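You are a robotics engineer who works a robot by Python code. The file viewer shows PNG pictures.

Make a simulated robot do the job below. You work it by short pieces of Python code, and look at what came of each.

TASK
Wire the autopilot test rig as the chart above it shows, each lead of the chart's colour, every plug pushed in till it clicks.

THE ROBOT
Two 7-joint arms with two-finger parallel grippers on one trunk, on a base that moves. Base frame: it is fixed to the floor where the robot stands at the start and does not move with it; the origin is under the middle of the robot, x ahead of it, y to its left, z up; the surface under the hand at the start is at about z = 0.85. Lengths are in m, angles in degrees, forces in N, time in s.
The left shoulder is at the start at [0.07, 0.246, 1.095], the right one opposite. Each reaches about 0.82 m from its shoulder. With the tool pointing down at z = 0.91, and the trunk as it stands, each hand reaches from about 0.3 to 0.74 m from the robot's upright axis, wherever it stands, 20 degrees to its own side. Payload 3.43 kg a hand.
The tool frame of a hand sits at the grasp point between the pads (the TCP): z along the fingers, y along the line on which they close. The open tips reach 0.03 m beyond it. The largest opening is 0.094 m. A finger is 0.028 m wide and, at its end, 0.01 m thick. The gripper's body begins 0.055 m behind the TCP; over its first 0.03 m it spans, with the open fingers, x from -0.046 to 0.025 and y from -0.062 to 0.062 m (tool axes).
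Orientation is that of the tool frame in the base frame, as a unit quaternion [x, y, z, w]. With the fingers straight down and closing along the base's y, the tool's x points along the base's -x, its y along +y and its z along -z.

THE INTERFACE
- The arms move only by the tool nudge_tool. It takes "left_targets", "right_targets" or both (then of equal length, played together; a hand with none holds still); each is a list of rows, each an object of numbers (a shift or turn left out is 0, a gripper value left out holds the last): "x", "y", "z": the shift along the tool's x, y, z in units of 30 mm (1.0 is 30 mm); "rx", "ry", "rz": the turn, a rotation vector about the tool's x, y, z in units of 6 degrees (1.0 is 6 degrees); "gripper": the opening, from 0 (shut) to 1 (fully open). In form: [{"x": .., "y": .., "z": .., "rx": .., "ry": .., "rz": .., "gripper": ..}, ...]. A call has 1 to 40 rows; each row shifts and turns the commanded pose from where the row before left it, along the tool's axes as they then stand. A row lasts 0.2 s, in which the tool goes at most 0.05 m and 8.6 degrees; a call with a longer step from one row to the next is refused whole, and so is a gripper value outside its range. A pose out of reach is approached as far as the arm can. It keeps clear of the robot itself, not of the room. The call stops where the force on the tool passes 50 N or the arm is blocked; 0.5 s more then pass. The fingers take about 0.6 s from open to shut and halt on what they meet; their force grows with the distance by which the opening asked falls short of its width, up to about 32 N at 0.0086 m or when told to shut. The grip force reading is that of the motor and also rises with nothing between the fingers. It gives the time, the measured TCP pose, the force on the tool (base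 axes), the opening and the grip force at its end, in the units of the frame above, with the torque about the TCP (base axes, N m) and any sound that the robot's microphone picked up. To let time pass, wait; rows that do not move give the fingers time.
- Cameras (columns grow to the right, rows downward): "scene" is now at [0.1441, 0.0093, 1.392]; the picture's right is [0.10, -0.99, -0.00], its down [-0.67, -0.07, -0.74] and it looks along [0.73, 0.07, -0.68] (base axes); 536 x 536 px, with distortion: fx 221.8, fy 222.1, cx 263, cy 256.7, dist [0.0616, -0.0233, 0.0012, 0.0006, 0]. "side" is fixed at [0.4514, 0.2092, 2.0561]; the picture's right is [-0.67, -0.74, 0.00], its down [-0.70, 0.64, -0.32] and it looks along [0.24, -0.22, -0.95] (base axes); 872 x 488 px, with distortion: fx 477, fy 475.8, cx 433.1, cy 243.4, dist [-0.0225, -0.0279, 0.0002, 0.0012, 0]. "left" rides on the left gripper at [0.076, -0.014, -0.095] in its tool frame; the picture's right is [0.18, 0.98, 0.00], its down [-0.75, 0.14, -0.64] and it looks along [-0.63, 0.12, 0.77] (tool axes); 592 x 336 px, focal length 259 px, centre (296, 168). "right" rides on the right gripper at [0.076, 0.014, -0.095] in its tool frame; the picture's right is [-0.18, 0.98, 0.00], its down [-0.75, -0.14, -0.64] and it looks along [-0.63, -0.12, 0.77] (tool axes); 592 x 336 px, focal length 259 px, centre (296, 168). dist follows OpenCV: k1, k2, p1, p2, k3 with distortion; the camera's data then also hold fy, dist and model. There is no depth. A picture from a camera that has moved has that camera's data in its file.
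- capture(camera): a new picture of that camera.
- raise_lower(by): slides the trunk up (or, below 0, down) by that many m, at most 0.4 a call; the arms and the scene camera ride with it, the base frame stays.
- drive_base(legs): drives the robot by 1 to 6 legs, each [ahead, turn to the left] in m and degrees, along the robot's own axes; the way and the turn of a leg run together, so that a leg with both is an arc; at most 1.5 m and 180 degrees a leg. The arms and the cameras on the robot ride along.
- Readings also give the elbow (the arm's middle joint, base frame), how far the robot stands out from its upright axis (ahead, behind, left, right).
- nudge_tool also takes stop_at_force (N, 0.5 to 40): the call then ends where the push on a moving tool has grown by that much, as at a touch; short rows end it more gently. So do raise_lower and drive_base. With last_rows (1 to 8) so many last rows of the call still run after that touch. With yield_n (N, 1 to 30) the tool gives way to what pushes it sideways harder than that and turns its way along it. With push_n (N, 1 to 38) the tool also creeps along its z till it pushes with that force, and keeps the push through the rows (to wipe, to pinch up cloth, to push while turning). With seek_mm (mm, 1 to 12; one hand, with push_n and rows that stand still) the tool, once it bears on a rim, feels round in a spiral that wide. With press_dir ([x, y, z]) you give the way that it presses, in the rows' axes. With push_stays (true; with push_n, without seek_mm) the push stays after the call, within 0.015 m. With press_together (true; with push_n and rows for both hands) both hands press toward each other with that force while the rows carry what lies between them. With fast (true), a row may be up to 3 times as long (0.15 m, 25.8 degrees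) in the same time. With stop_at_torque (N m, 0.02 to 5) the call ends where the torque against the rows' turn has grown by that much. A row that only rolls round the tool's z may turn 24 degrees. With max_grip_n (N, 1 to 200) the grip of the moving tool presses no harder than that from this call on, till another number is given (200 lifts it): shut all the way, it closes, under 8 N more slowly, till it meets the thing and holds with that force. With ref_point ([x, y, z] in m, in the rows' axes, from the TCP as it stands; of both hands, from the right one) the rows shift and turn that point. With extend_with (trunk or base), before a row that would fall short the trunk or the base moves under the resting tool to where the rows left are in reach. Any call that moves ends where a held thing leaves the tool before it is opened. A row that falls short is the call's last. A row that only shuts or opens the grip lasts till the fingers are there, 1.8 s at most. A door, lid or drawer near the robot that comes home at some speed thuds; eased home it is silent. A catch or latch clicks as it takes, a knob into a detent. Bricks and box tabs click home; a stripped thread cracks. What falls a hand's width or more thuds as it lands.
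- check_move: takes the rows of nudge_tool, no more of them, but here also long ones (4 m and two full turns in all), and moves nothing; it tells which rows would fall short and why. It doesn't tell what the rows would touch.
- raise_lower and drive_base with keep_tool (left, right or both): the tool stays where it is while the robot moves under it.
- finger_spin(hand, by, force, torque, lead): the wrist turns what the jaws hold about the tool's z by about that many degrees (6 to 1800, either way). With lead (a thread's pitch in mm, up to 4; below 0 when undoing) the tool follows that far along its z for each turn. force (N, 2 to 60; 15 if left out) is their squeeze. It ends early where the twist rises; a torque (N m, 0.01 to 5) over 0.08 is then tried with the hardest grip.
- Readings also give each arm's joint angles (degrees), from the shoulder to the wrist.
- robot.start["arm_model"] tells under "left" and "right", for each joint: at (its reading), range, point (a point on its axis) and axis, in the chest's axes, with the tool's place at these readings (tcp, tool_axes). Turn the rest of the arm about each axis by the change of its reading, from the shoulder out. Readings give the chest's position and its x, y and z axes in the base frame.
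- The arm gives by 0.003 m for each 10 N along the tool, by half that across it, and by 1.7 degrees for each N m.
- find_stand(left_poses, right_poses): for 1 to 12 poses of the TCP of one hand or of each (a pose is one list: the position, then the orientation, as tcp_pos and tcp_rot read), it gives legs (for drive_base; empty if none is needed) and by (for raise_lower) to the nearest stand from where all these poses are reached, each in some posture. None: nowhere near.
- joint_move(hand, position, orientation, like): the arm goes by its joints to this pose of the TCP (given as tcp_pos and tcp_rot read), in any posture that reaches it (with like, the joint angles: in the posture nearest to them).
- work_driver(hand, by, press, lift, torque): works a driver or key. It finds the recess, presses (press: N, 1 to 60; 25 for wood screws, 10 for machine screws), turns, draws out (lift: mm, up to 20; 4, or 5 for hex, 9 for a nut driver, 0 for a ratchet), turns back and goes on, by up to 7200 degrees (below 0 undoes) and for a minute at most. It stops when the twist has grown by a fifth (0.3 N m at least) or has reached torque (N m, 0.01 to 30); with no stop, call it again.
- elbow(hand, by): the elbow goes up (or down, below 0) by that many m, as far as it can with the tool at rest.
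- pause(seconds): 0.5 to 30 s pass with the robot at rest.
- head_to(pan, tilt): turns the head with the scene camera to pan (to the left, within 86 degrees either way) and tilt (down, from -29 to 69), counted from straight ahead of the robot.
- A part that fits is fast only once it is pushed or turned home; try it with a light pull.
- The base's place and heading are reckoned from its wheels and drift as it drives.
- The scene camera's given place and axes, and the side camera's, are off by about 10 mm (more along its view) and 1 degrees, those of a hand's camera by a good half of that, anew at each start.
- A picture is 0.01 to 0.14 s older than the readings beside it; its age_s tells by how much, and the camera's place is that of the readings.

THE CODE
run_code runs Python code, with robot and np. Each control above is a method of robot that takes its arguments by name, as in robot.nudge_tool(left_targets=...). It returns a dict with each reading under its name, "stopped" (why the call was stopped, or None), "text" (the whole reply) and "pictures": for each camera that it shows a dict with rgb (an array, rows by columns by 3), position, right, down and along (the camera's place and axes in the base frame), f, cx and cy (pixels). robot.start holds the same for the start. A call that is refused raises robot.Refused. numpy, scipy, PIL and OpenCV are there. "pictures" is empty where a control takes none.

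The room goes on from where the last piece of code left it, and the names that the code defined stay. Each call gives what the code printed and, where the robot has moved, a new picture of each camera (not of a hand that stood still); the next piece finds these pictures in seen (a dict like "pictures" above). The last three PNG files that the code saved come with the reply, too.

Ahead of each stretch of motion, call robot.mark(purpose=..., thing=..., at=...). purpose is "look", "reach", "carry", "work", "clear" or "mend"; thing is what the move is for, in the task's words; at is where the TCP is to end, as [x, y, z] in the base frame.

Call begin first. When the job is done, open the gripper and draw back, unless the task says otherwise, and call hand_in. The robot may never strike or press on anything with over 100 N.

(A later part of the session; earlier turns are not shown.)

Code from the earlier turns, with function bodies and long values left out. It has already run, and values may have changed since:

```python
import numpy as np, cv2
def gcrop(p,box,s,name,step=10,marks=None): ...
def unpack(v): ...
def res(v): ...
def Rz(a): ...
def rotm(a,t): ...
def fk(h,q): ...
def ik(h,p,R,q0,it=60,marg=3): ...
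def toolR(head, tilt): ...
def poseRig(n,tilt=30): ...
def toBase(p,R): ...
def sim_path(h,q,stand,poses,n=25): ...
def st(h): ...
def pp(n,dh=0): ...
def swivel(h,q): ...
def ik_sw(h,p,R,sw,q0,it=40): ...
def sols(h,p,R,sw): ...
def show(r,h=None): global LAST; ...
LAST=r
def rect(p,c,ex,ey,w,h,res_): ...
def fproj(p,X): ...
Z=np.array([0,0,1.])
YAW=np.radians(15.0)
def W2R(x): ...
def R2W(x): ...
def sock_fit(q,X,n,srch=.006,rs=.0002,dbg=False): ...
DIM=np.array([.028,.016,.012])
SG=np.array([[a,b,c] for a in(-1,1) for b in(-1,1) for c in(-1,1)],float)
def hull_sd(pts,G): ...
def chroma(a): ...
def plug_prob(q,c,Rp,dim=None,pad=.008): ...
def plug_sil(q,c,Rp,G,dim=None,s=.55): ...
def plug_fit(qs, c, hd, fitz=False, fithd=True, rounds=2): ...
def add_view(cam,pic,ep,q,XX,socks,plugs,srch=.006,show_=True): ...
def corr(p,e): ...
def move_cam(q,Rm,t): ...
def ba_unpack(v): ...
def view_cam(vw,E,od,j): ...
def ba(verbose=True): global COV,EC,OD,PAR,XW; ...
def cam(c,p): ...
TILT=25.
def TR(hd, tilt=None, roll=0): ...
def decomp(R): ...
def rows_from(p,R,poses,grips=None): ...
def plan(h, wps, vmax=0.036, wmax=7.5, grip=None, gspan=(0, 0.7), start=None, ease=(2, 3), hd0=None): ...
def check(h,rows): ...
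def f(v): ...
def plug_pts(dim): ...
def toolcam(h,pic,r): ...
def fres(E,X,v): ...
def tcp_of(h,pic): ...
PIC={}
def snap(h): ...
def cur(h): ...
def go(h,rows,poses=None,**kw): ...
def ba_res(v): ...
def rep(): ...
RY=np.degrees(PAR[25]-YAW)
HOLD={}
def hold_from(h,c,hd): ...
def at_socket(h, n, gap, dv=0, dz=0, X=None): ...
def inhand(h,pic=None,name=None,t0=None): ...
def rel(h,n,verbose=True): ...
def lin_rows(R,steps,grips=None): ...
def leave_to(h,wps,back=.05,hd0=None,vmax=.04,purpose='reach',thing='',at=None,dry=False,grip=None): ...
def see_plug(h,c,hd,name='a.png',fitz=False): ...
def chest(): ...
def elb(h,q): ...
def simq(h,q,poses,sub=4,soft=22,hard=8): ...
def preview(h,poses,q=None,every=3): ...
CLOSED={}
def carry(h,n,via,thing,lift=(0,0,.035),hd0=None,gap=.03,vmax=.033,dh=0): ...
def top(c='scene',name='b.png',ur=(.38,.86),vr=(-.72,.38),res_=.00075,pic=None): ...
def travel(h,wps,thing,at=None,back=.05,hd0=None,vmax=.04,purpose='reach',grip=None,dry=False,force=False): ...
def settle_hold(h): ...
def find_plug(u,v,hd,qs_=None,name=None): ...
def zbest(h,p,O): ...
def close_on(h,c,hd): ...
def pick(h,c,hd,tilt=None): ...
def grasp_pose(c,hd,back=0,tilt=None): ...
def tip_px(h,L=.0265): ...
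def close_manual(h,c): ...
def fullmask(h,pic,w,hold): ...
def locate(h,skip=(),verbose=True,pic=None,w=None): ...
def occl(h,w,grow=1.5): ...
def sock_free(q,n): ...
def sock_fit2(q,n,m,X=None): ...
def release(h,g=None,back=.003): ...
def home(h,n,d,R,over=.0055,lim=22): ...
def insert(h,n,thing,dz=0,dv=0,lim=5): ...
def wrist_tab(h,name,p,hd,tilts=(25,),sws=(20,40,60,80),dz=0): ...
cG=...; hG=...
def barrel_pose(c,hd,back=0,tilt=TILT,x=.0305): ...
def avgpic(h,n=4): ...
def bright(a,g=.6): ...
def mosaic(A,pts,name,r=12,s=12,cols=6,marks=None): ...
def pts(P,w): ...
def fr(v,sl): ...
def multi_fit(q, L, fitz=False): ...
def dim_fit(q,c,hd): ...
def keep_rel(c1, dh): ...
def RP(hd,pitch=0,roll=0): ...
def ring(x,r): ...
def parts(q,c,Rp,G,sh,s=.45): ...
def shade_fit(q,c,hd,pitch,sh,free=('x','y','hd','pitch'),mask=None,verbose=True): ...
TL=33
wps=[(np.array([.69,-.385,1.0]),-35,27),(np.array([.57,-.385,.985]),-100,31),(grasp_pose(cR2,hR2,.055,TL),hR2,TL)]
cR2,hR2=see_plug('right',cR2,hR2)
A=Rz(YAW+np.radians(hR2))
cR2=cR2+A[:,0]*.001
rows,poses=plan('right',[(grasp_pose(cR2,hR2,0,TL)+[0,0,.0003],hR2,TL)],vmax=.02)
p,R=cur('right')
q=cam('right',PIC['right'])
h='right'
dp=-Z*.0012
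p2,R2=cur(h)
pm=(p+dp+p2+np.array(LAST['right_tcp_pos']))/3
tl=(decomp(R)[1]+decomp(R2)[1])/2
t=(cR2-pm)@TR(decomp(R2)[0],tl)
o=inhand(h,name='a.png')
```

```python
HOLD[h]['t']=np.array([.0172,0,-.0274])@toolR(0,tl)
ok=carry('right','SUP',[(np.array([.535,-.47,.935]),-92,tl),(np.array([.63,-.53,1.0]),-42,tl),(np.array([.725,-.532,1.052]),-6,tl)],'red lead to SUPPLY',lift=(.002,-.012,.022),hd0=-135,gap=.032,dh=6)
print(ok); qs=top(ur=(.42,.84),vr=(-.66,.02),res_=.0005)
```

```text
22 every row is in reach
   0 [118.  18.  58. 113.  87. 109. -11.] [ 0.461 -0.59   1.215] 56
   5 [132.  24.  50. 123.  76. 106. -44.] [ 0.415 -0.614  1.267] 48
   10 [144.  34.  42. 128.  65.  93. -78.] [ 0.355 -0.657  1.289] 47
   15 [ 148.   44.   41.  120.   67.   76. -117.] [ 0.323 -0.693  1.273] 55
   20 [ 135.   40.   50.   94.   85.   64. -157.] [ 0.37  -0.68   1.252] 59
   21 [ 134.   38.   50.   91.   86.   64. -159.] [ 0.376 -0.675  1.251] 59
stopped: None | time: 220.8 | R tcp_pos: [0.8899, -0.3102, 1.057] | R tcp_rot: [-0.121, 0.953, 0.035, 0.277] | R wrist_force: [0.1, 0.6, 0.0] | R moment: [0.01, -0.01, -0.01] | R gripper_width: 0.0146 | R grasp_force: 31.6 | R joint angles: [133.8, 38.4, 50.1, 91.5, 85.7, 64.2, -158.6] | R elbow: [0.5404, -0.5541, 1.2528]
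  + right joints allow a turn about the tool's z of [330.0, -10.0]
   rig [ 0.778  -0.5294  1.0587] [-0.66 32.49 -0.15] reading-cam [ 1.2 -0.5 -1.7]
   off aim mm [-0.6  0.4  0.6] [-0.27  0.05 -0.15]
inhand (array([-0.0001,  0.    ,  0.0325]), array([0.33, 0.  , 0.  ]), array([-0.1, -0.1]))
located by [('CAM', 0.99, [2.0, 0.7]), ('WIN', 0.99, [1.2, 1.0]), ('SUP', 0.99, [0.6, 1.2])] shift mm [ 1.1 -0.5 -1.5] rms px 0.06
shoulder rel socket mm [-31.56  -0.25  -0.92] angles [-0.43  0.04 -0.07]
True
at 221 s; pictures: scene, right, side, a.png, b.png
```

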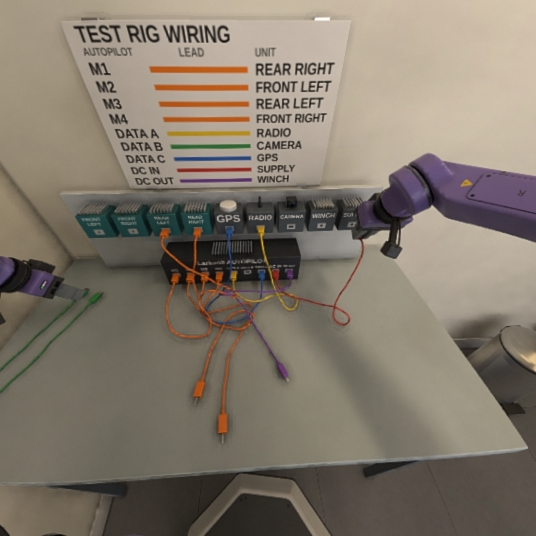

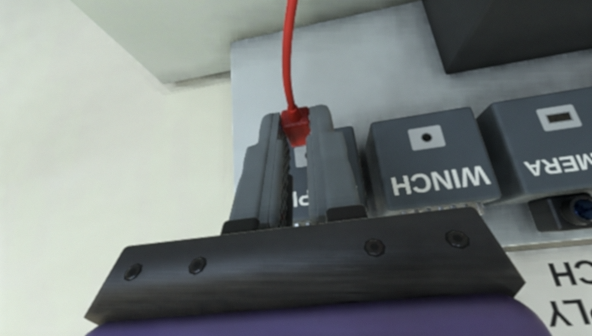

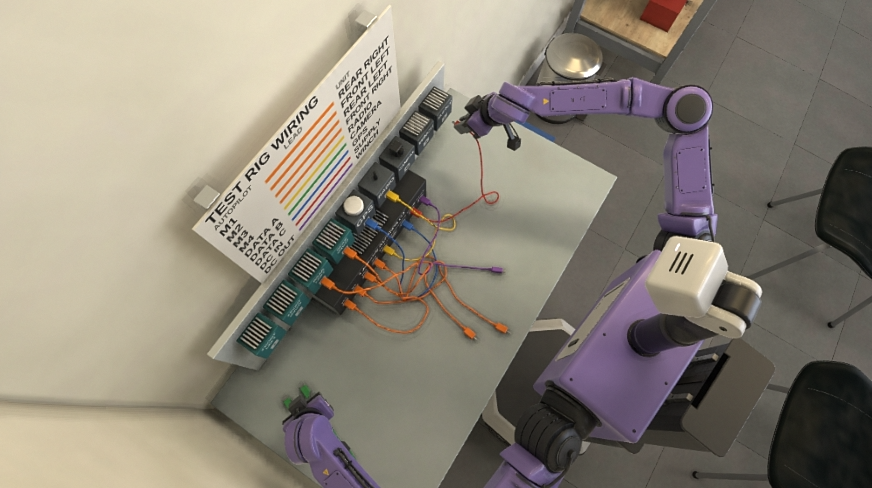

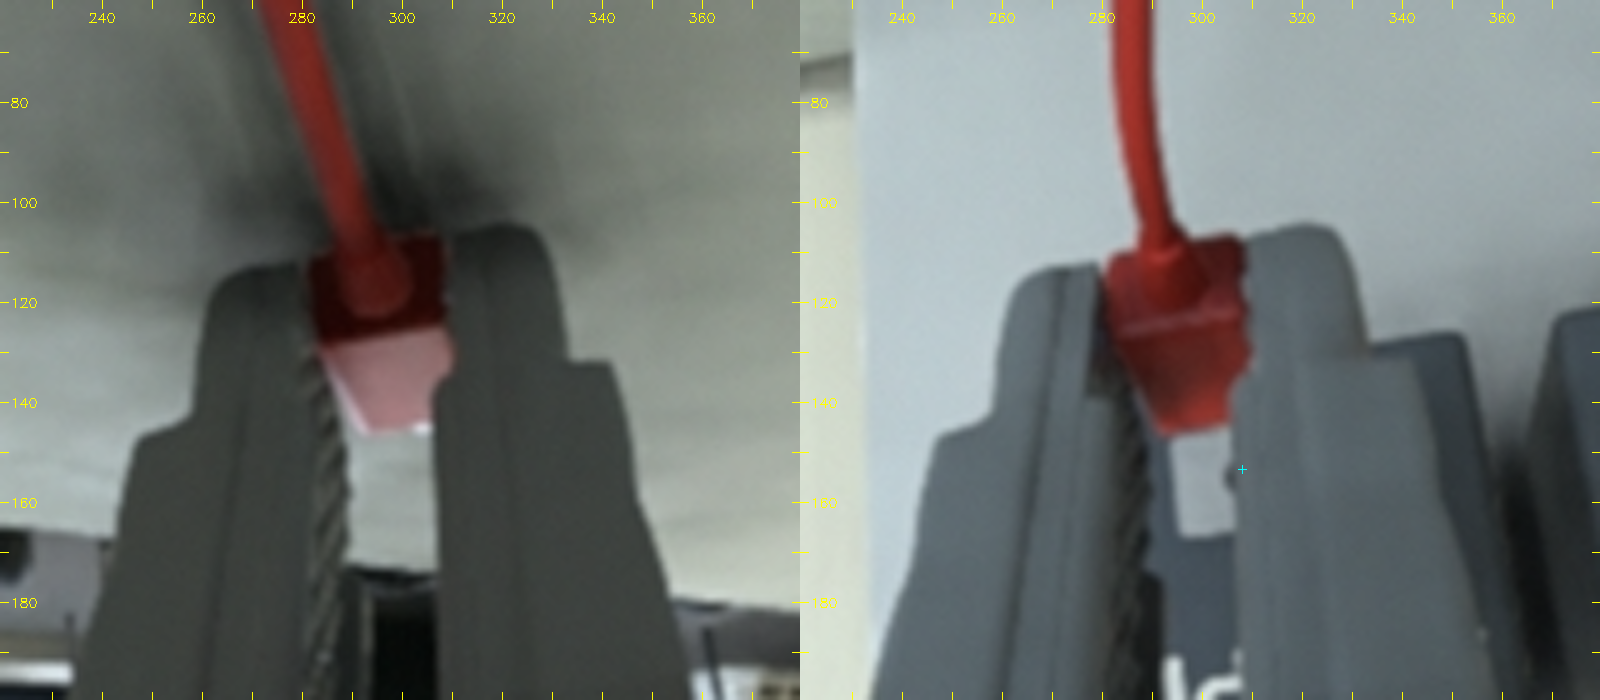

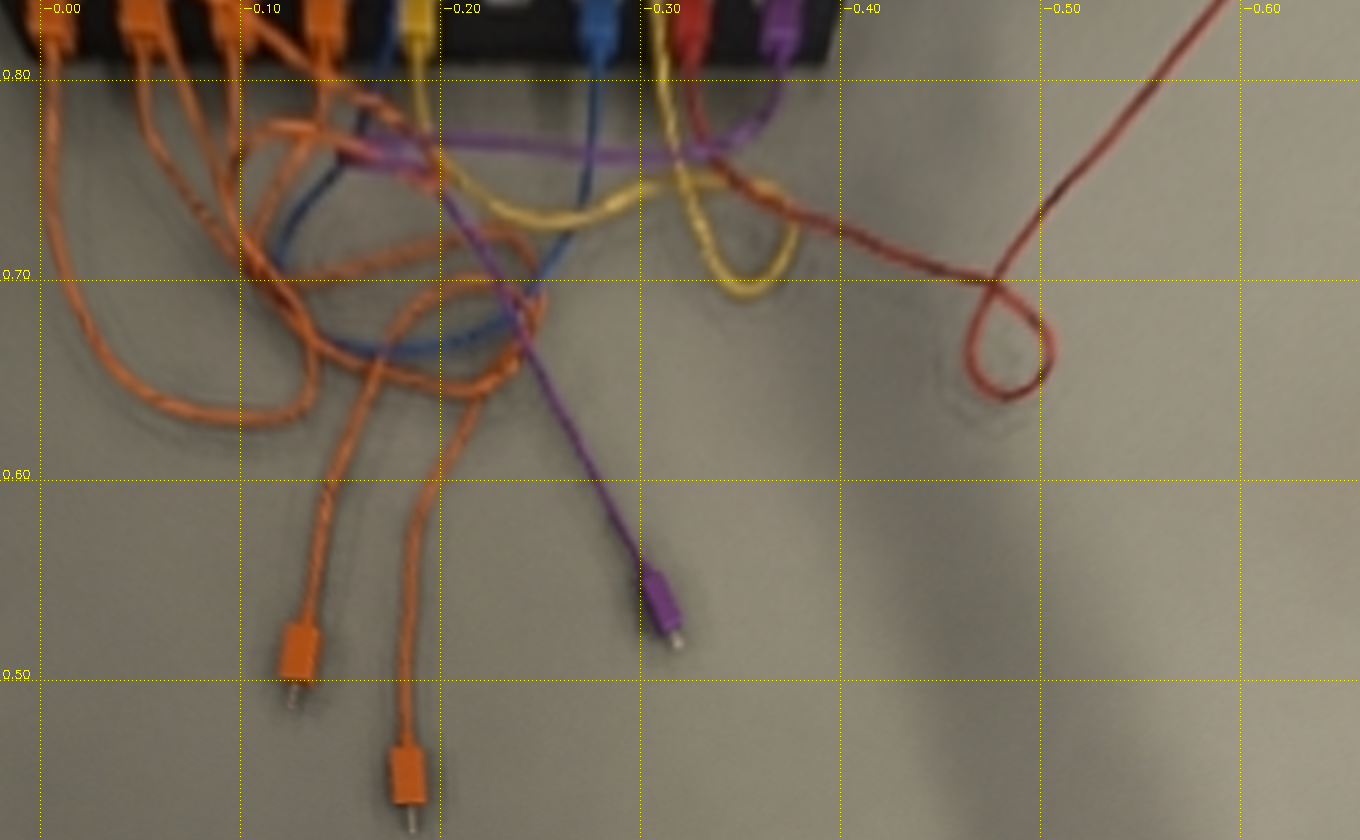

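```python
settle_hold('right'); ok=insert('right','SUP','red lead into SUPPLY')
```

```text
stopped: None | time: 222.7 | R tcp_pos: [0.9133, -0.3032, 1.0576] | R tcp_rot: [-0.125, 0.953, 0.034, 0.275] | R wrist_force: [-3.1, -1.3, -1.1] | R moment: [0.0, 0.12, 0.03] | R gripper_width: 0.0146 | R grasp_force: 31.8 | R joint angles: [130.2, 34.9, 51.7, 84.1, 88.3, 64.4, -163.2] | R elbow: [0.5569, -0.5385, 1.245]
  + right joints allow a turn about the tool's z of [330.0, 0.0]
   rig [ 0.8017 -0.5291  1.0574] [-0.1  32.03 -0.06] reading-cam [ 2.  -0.1  0.2]
located by [('CAM', 0.99, [2.5, -1.9]), ('WIN', 0.99, [1.7, -1.7])] shift mm [ 1.4 -1.   0.9] rms px 0.05
shoulder rel socket mm [-7.51 -0.    0.01] angles [ 0.25 -0.39  0.02]
inhand (array([-0.0002,  0.    ,  0.0326]), array([ 0.34,  0.  , -0.  ]), array([0.02, 0.01]))
stopped: None | time: 224.6 | R tcp_pos: [0.9214, -0.3019, 1.0584] | R tcp_rot: [-0.123, 0.955, 0.035, 0.269] | R wrist_force: [-14.7, -3.2, -1.9] | R moment: [-0.13, 0.39, 0.01] | R gripper_width: 0.0146 | R grasp_force: 31.7 | R joint angles: [128.5, 32.8, 52.4, 80.1, 89.6, 65.6, -165.4] | R elbow: [0.5614, -0.5259, 1.2422]
  + right joints allow a turn about the tool's z of [340.0, 0.0]
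  + heard snap
   rig [ 0.8106 -0.5285  1.0596] [-0.31 31.3   0.04] reading-cam [ 1.3 -1.6 -1.2]
located by [('CAM', 0.99, [2.5, 0.2]), ('WIN', 0.99, [2.0, 0.4])] shift mm [ 0.8 -1.6 -0.8] rms px 0.04
shoulder rel socket mm [0.26 0.09 0.35] angles [ 0.04 -1.14  0.06]
inhand (array([-0.0003,  0.    ,  0.0327]), array([ 0.42,  0.  , -0.  ]), array([0.03, 0.02]))
CLICKED
at 225 s; pictures: scene, right, side, a.png
```

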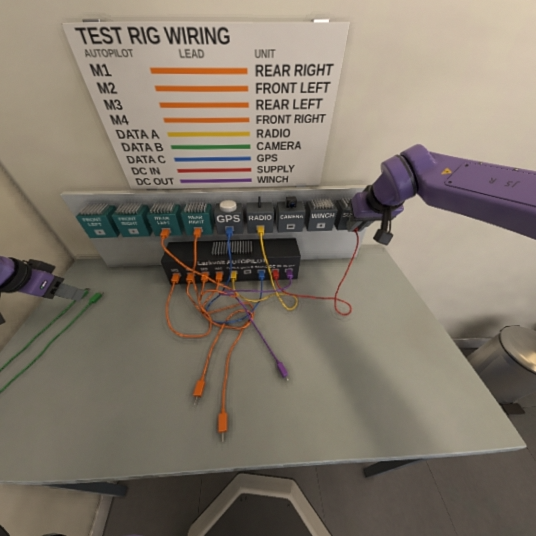

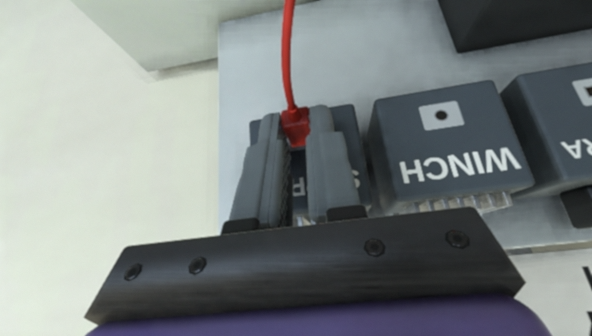

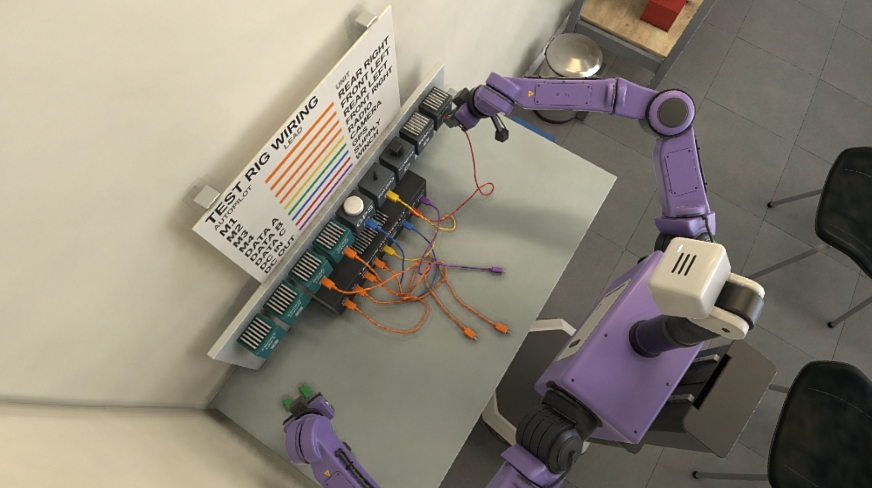

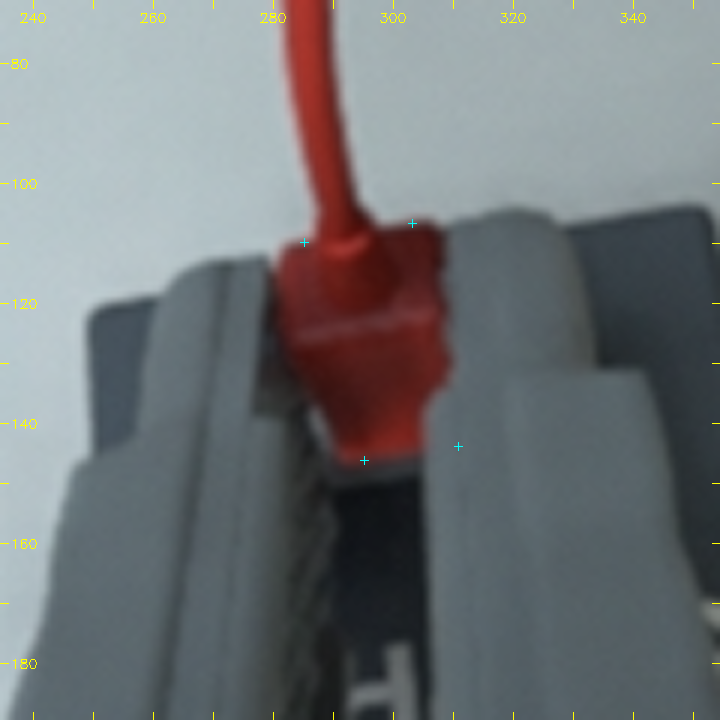

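```python
release('right',back=.005)
r=travel('right',[(np.array([.715,-.515,1.115]),-18,30)],'red plug in SUPPLY',purpose='clear',hd0=0,back=.045)
snap('left'); cG,hG=see_plug('left',cG,hG)
qs=top(ur=(.40,.86),vr=(-.56,.38),res_=.0007); qd=top('side','c.png',ur=(.40,.86),vr=(-.56,.38),res_=.0007)
```

```text
stopped: None | time: 225.7 | R tcp_pos: [0.9234, -0.3016, 1.0575] | R tcp_rot: [-0.123, 0.953, 0.035, 0.276] | R wrist_force: [0.7, 0.2, 0.9] | R moment: [0.02, 0.0, -0.01] | R gripper_width: 0.0298 | R grasp_force: 0.1 | R joint angles: [128.9, 33.5, 52.2, 81.2, 88.8, 64.4, -164.3] | R elbow: [0.5575, -0.5293, 1.2409]
  + right joints allow a turn about the tool's z of [340.0, 0.0]
6 every row is in reach
   0 [ 132.   34.   51.   83.   90.   65. -165.] [ 0.394 -0.658  1.251] 58
   5 [ 148.   36.   47.  100.   85.   79. -142.] [ 0.338 -0.661  1.296] 53
stopped: None | time: 227.5 | R tcp_pos: [0.8233, -0.3112, 1.1134] | R tcp_rot: [0.023, 0.966, -0.007, 0.259] | R wrist_force: [0.7, 0.5, 0.1] | R moment: [-0.01, -0.01, -0.02] | R gripper_width: 0.0298 | R grasp_force: 0.0 | R joint angles: [147.2, 36.7, 48.4, 99.9, 83.3, 80.1, -142.6] | R elbow: [0.5003, -0.553, 1.2945]
  + right joints allow a turn about the tool's z of [320.0, -30.0]
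   rig [ 0.7146 -0.514   1.1152] [-17.76  30.06  -0.08] reading-cam [ 0.1  0.3 -1.8]
   off aim mm [-0.4  1.   0.2] [ 0.24  0.06 -0.08]
no sockets seen
plug [0.7719 0.2019 0.8564] -19.0 err 0.059 moved mm [2.8 0.8 0. ]
at 227 s; pictures: scene, right, side, a.png, b.png, c.png
```

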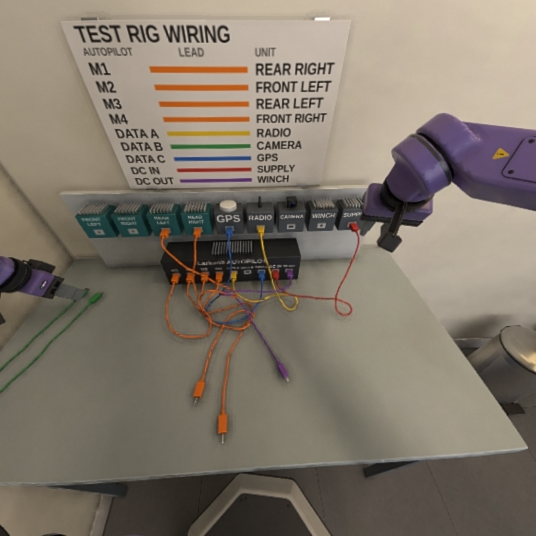

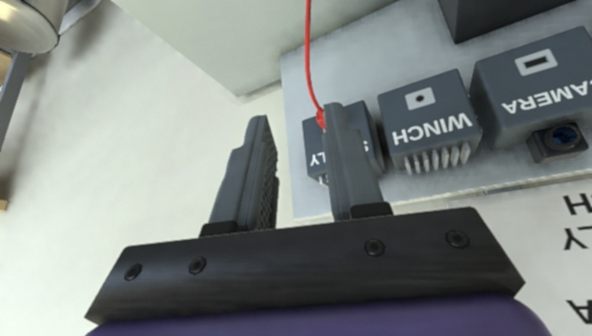

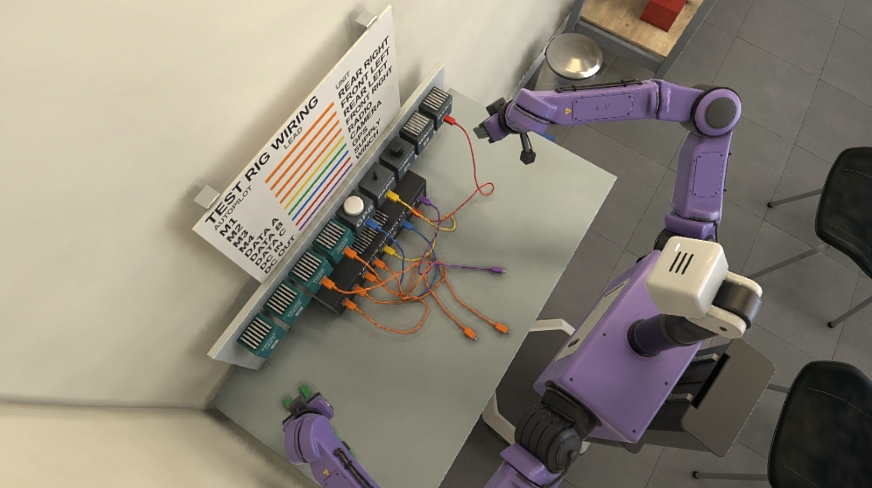

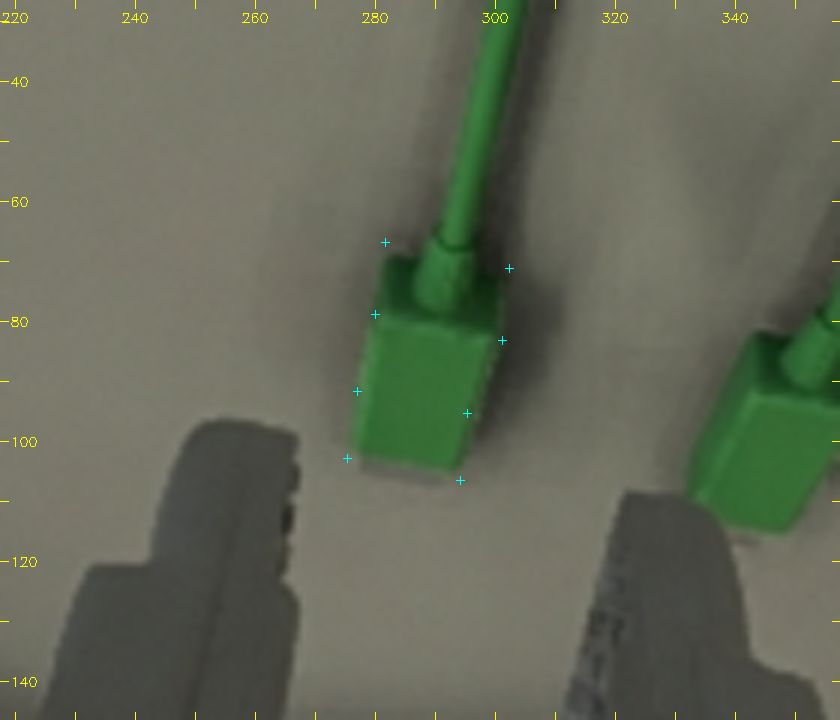

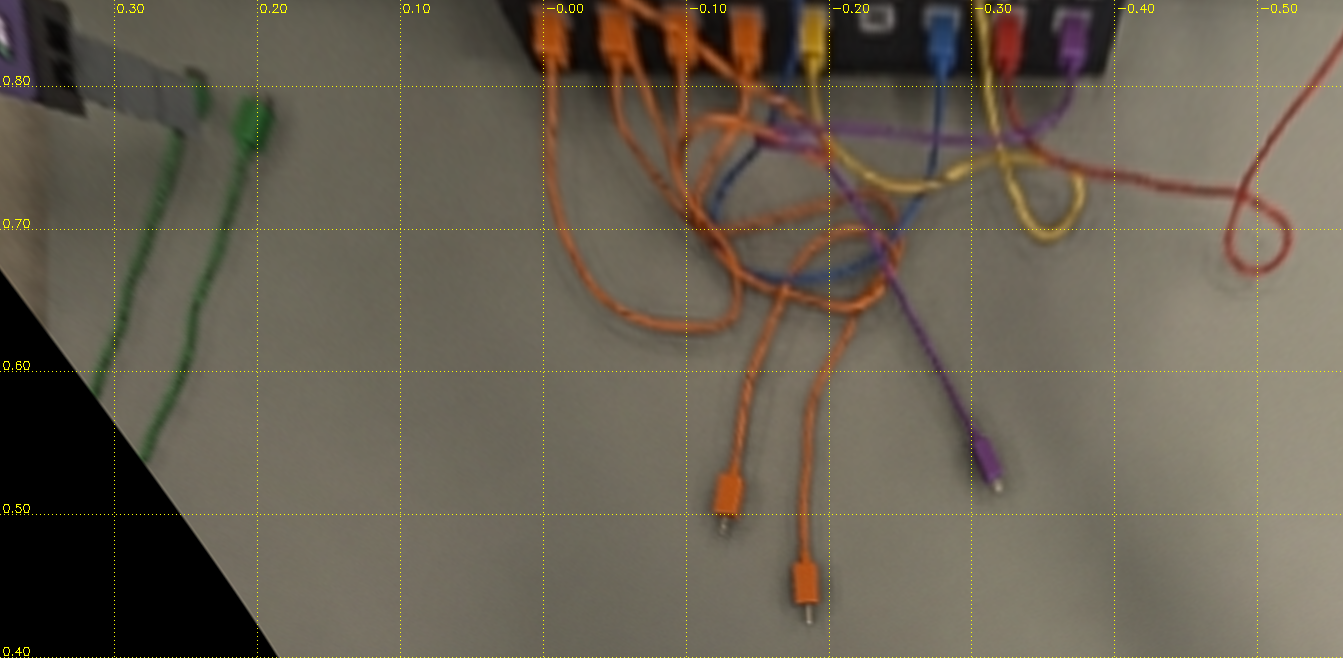

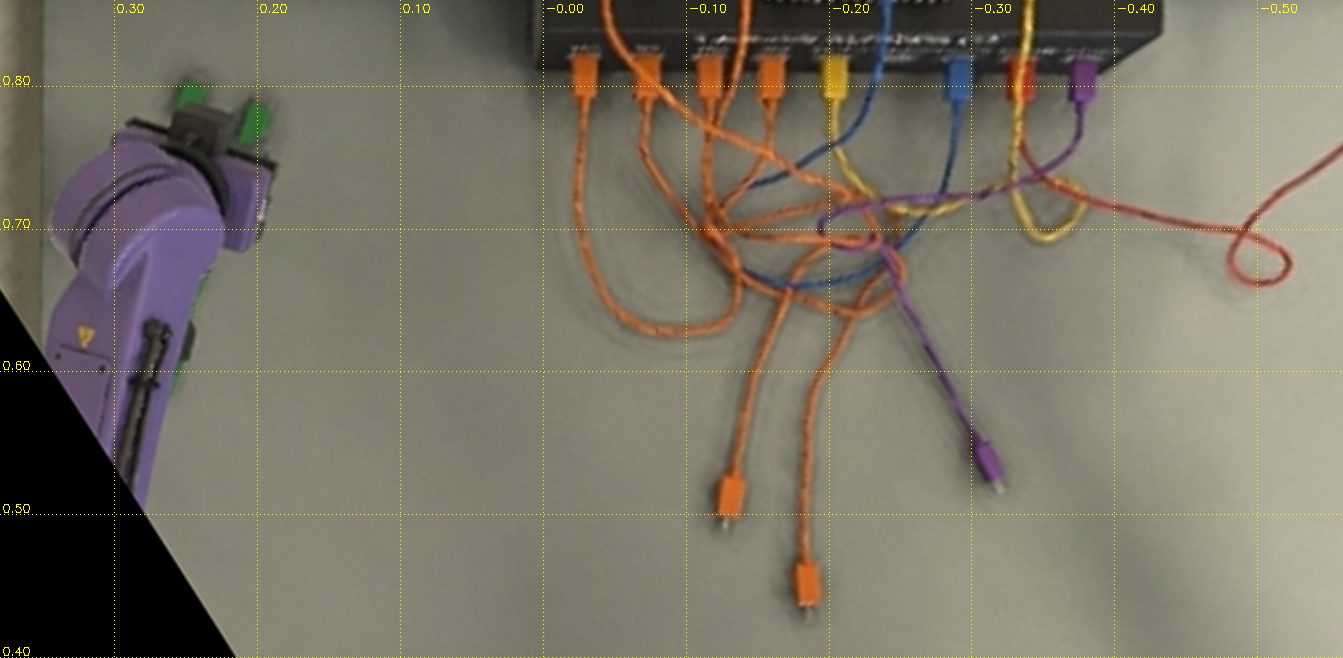

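```python
robot.mark(purpose='reach',thing='green lead plug',at=list(R2W(grasp_pose(cG,hG))))
ok=pick('left',cG,hG); print(ok); inhand('left',name='a.png')
```

```text
stopped: None | time: 229.1 | L tcp_pos: [0.6756, 0.3929, 0.8856] | L tcp_rot: [0.034, 0.976, -0.008, 0.216] | L wrist_force: [0.2, -0.2, 0.5] | L moment: [0.01, 0.0, -0.04] | L gripper_width: 0.03 | L grasp_force: 0.1 | L joint angles: [129.6, 92.0, 45.2, 97.2, -69.9, -70.6, 13.8] | L elbow: [0.2614, 0.3652, 1.0882]
  + left joints allow a turn about the tool's z of [180.0, -150.0]
   rig [0.7556 0.2057 0.8854] [-19.    25.    -0.05] reading-cam [-1.4 -1.1  0.2]
   off aim mm [-1.6 -1.2  0.6] [-0.04 -0.   -0.05]
no sockets seen
fingertips in plug frame mm [-2.9 -0.5  1.9] turn -0.5 err 0.09 force [0.2, -0.2, 0.5]
stopped: None | time: 229.6 | L tcp_pos: [0.6765, 0.3947, 0.8851] | L tcp_rot: [0.033, 0.976, -0.008, 0.217] | L wrist_force: [0.7, 0.4, 0.1] | L moment: [-0.02, 0.01, 0.01] | L gripper_width: 0.0148 | L grasp_force: 31.9 | L joint angles: [129.7, 92.0, 45.2, 97.1, -69.8, -70.7, 13.8] | L elbow: [0.2614, 0.3652, 1.0882]
  + left_mean force [0.21, -0.18, 0.09]
  + right_mean force [-0.11, 0.08, -0.03]
  + left joints allow a turn about the tool's z of [180.0, -150.0]
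   rig [0.7555 0.2066 0.8859] [-18.94  25.05  -0.02] reading-cam [ 0.1 -0.5 -0.8]
no sockets seen
inhand (array([-0.0024,  0.    ,  0.0332]), array([ 0.48,  0.  , -0.  ]), array([-0.02, -0.02]))
HOLD {'t': array([-0.0024,  0.    ,  0.0332]), 'tilt': np.float64(25.02334505645429)} plug frame [ 16.2371   0.     -29.1104]
True
at 230 s; pictures: scene, left, side, a.png
```

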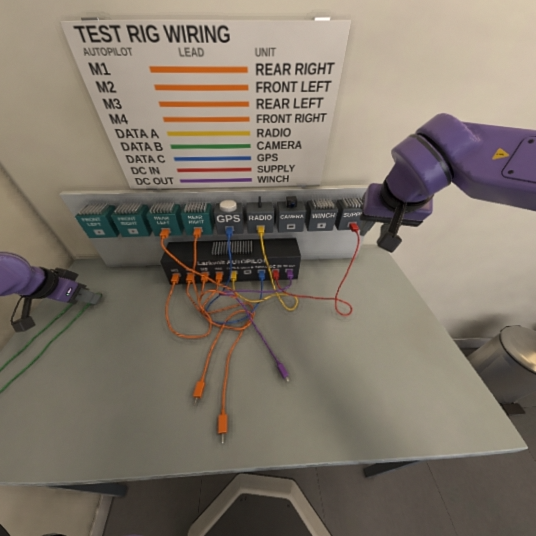

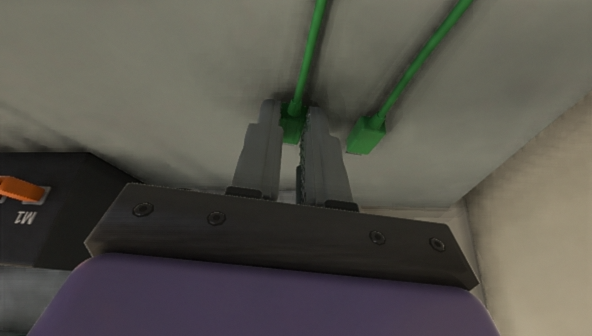

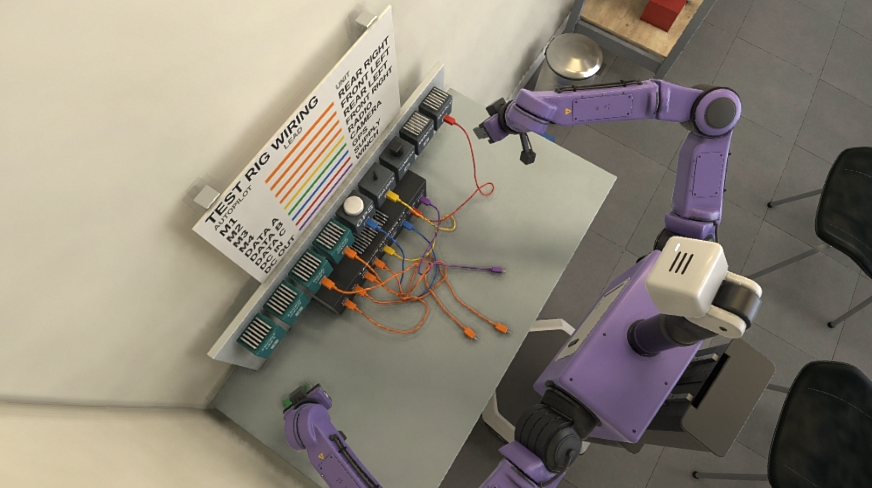

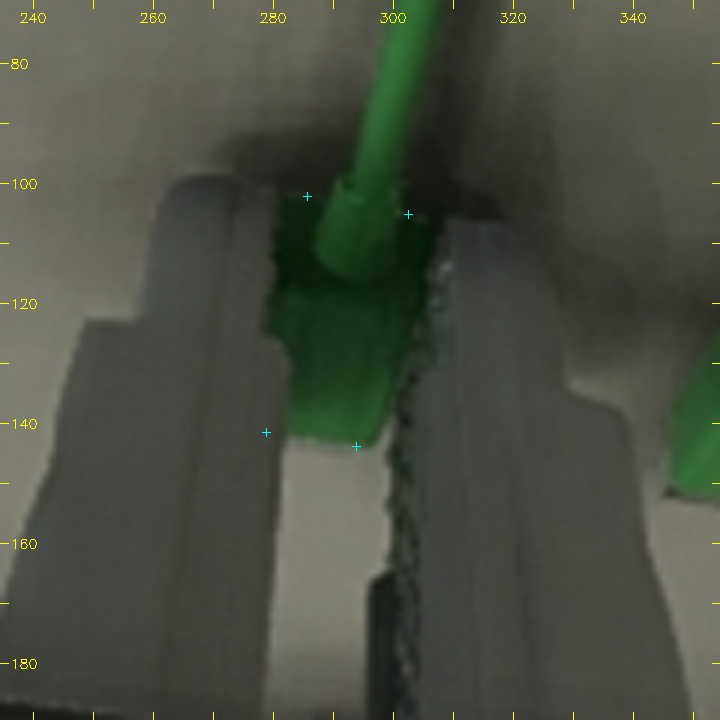

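```python
ok=carry('left','DB',[(np.array([.70,.10,1.0]),-14,TILT),(np.array([.675,-.10,1.035]),-5,TILT),(np.array([.70,-.228,1.02]),RY,TILT),(np.array([.742,-.2355,.955]),RY,TILT)],'green lead to DATA B',lift=(-.008,0,.035),hd0=-19,gap=.026)
print(ok); qs=top(ur=(.40,.86),vr=(-.56,.38),res_=.0007)
```

```text
22 every row is in reach
   0 [131.  93.  47.  98. -69. -74.  15.] [0.345 0.284 1.086] 90
   5 [136.  95.  58. 118. -65. -96.  46.] [0.337 0.286 1.084] 100
   10 [137.  72.  60. 128. -62. -94.  83.] [0.411 0.251 1.17 ] 82
   15 [132.  37.  64. 115. -59. -87. 106.] [0.498 0.122 1.253] 61
   20 [117.  25.  60.  99. -73. -76. 104.] [0.548 0.061 1.207] 61
   21 [116.  25.  60.  99. -74. -75. 104.] [0.55  0.06  1.202] 61
stopped: None | time: 234.5 | L tcp_pos: [0.7882, -0.032, 0.9214] | L tcp_rot: [-0.123, 0.969, 0.029, 0.211] | L wrist_force: [0.8, -0.9, 1.0] | L moment: [-0.01, 0.01, 0.03] | L gripper_width: 0.015 | L grasp_force: 31.6 | L joint angles: [116.2, 24.2, 59.5, 98.6, -73.0, -75.0, 103.2] | L elbow: [0.5161, 0.1989, 1.2042]
  + left joints allow a turn about the tool's z of [280.0, -70.0]
   rig [ 0.753  -0.2344  0.922 ] [-0.38 24.52  0.08] reading-cam [ 0.  -0.5 -0.6]
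   off aim mm [ 0.4  0.6 -1.4] [ 0.01 -0.51  0.08]
inhand (array([-0.0027,  0.    ,  0.0334]), array([0.37, 0.  , 0.  ]), array([-0.04, -0.04]))
located by [('DB', 0.95, [1.0, 0.1])] shift mm [ 0.  -0.9 -0.1] rms px 0.04
shoulder rel socket mm [-25.81  -0.23  -1.64] angles [-0.01 -0.5   0.07]
True
at 235 s; pictures: scene, left, side, a.png, b.png
```

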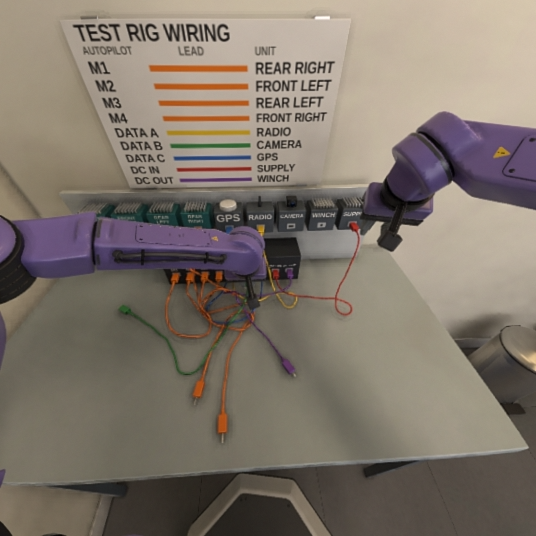

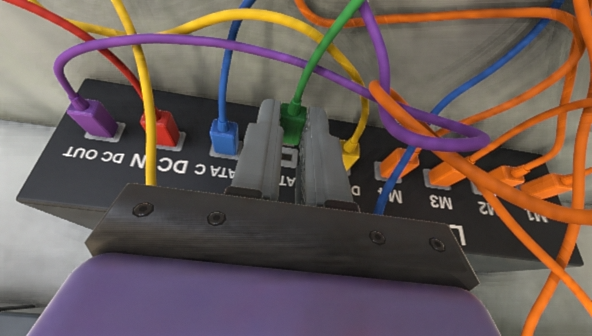

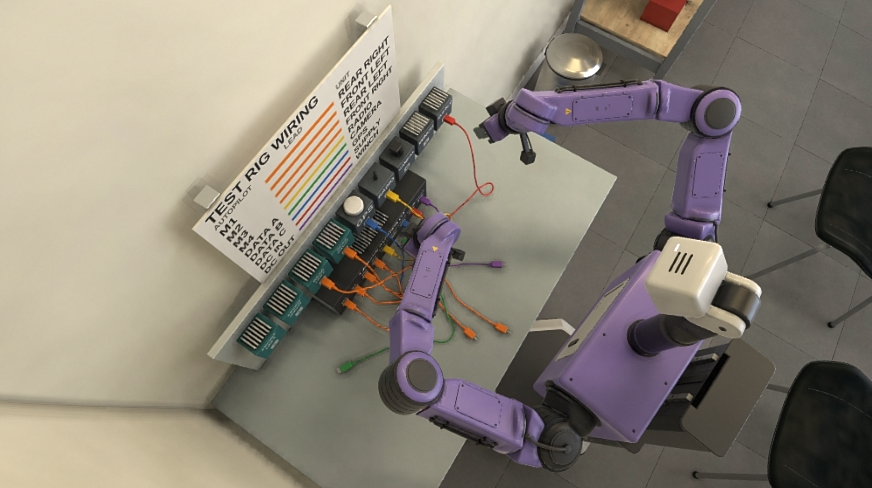

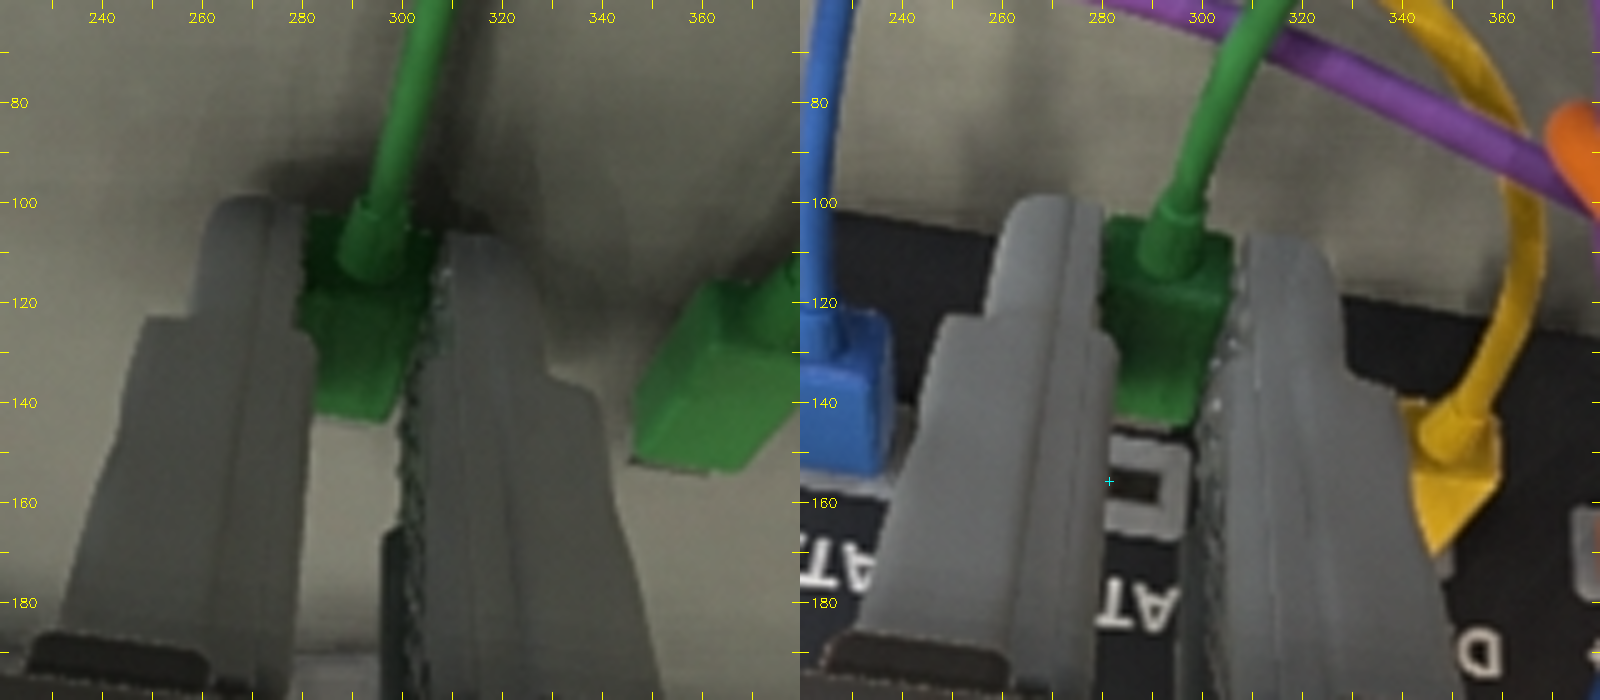

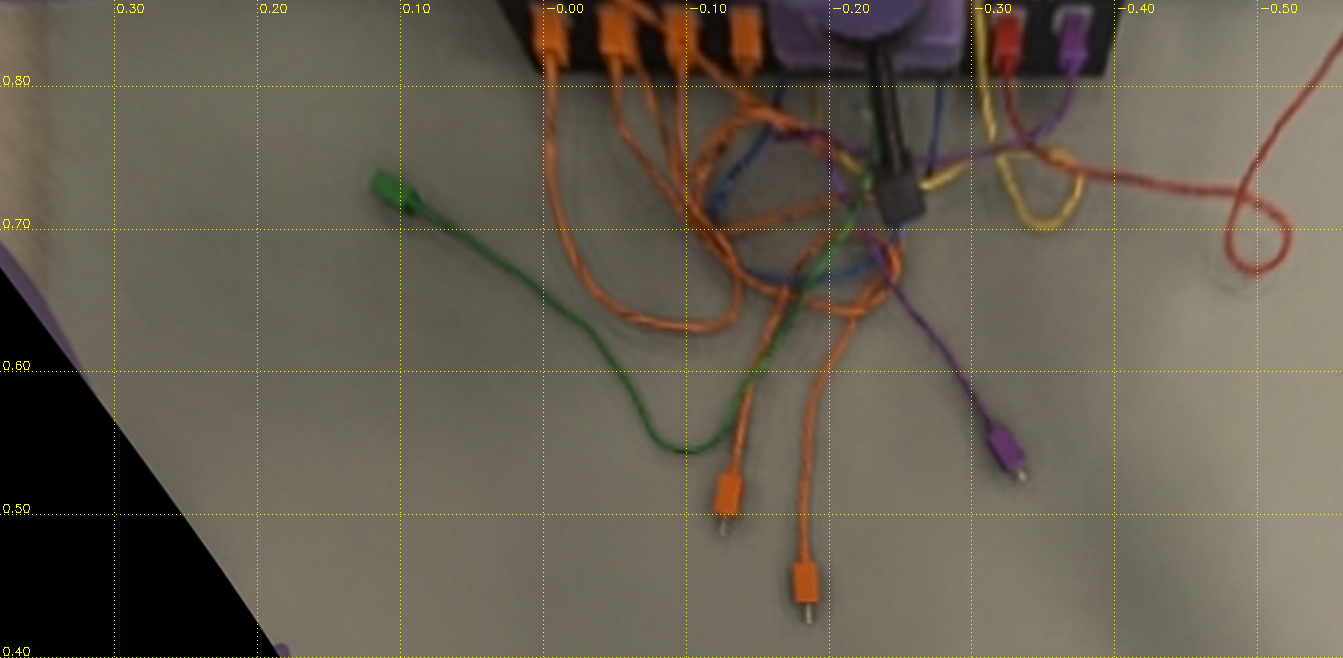

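```python
settle_hold('left'); ok=insert('left','DB','green lead into DATA B')
```

```text
stopped: stopped in row 7 (left hand): the force on the tool changed by as much as was asked; the commanded pose now lies on the row's line, as far along as the tool got | time: 236.8 | L tcp_pos: [0.8064, -0.0274, 0.923] | L tcp_rot: [-0.123, 0.969, 0.029, 0.214] | L wrist_force: [0.8, 0.2, -1.7] | L moment: [-0.01, 0.06, 0.03] | L gripper_width: 0.015 | L grasp_force: 31.8 | L joint angles: [115.5, 23.1, 59.4, 94.5, -72.4, -74.2, 100.2] | L elbow: [0.5187, 0.194, 1.1987]
  + left joints allow a turn about the tool's z of [270.0, -110.0]
  + stopped in row 7 (left hand) the force on the tool changed by as much as was asked; the commanded pose now lies on the row's line, as far along as the tool got
   rig [ 0.7714 -0.235   0.9244] [-0.35 24.97  0.18] reading-cam [ 0.5 -0.1 -1.4]
no sockets seen
shoulder rel socket mm [-7.11  0.26  1.  ] angles [ 0.03 -0.05  0.18]
inhand (array([-0.0021,  0.    ,  0.0331]), array([-0.52,  0.  , -0.  ]), array([-0.,  0.]))
stopped: None | time: 239.0 | L tcp_pos: [0.8133, -0.0251, 0.9237] | L tcp_rot: [-0.124, 0.969, 0.028, 0.212] | L wrist_force: [-11.9, 2.1, 1.2] | L moment: [0.07, 0.3, 0.18] | L gripper_width: 0.015 | L grasp_force: 31.9 | L joint angles: [114.6, 22.3, 59.4, 91.8, -71.5, -73.9, 98.0] | L elbow: [0.5216, 0.1902, 1.1949]
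  + left joints allow a turn about the tool's z of [270.0, -110.0]
  + heard snap
   rig [ 0.7796 -0.2348  0.9231] [-0.35 24.68  0.08] reading-cam [-0.5  0.1  0.6]
no sockets seen
shoulder rel socket mm [ 1.03  0.49 -0.37] angles [ 0.04 -0.34  0.08]
inhand (array([-0.0022,  0.    ,  0.0331]), array([-0.44,  0.  , -0.  ]), array([-0.05, -0.04]))
CLICKED
at 239 s; pictures: scene, left, side, a.png
```

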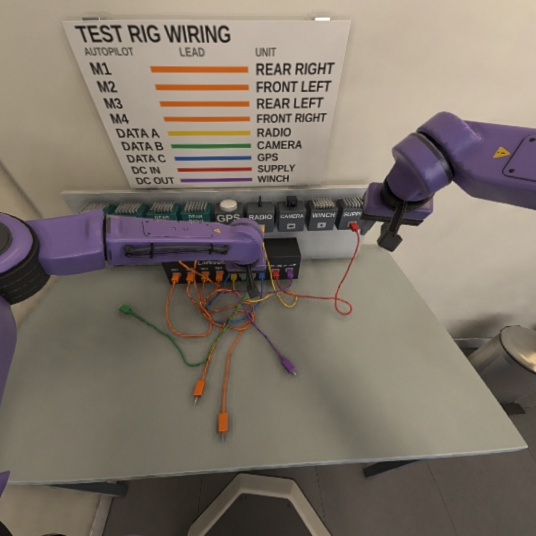

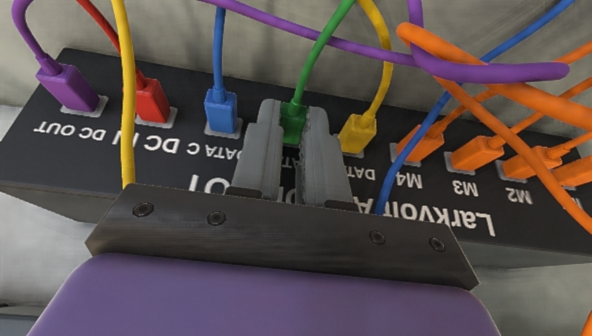

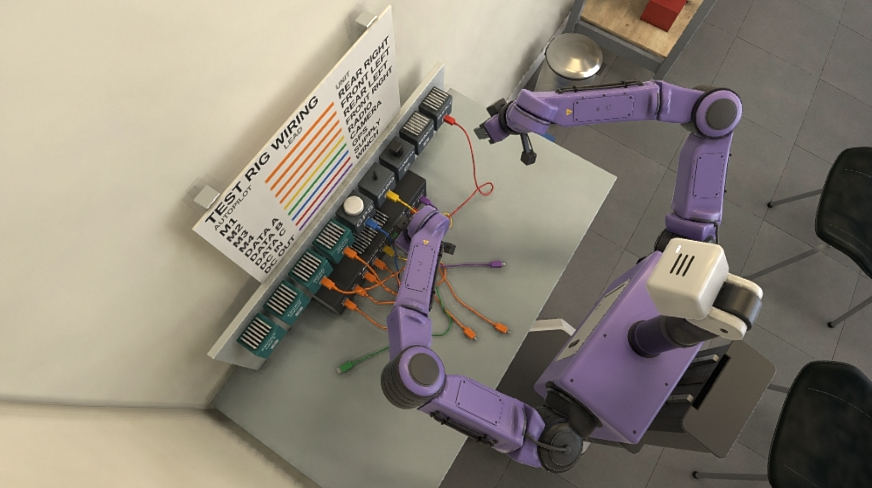

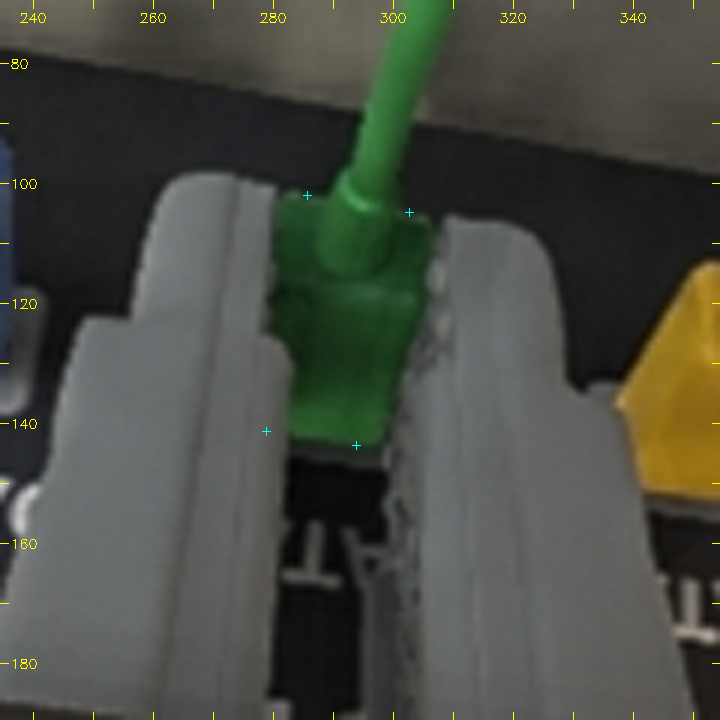

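```python
release('left',back=.004)
qs=top(ur=(.40,.86),vr=(-.56,.38),res_=.0007); qd=top('side','c.png',ur=(.40,.86),vr=(-.56,.38),res_=.0007)
cG1,hG1=find_plug(.729,.103,55,name='a.png'); cPn,hPn=find_plug(.547,-.323,-143)
```

```text
stopped: None | time: 240.1 | L tcp_pos: [0.8161, -0.0276, 0.9219] | L tcp_rot: [-0.124, 0.968, 0.029, 0.216] | L wrist_force: [0.1, -0.2, 0.2] | L moment: [-0.03, -0.03, 0.0] | L gripper_width: 0.0294 | L grasp_force: 0.0 | L joint angles: [114.9, 22.2, 59.1, 92.2, -72.3, -73.4, 98.7] | L elbow: [0.5224, 0.191, 1.1985]
  + left joints allow a turn about the tool's z of [270.0, -110.0]
plug [0.7237 0.1014 0.8564] 57.0 0.073
plug [ 0.546  -0.3228  0.8564] -145.3 0.072
at 240 s; pictures: scene, left, side, b.png, c.png, a.png
```

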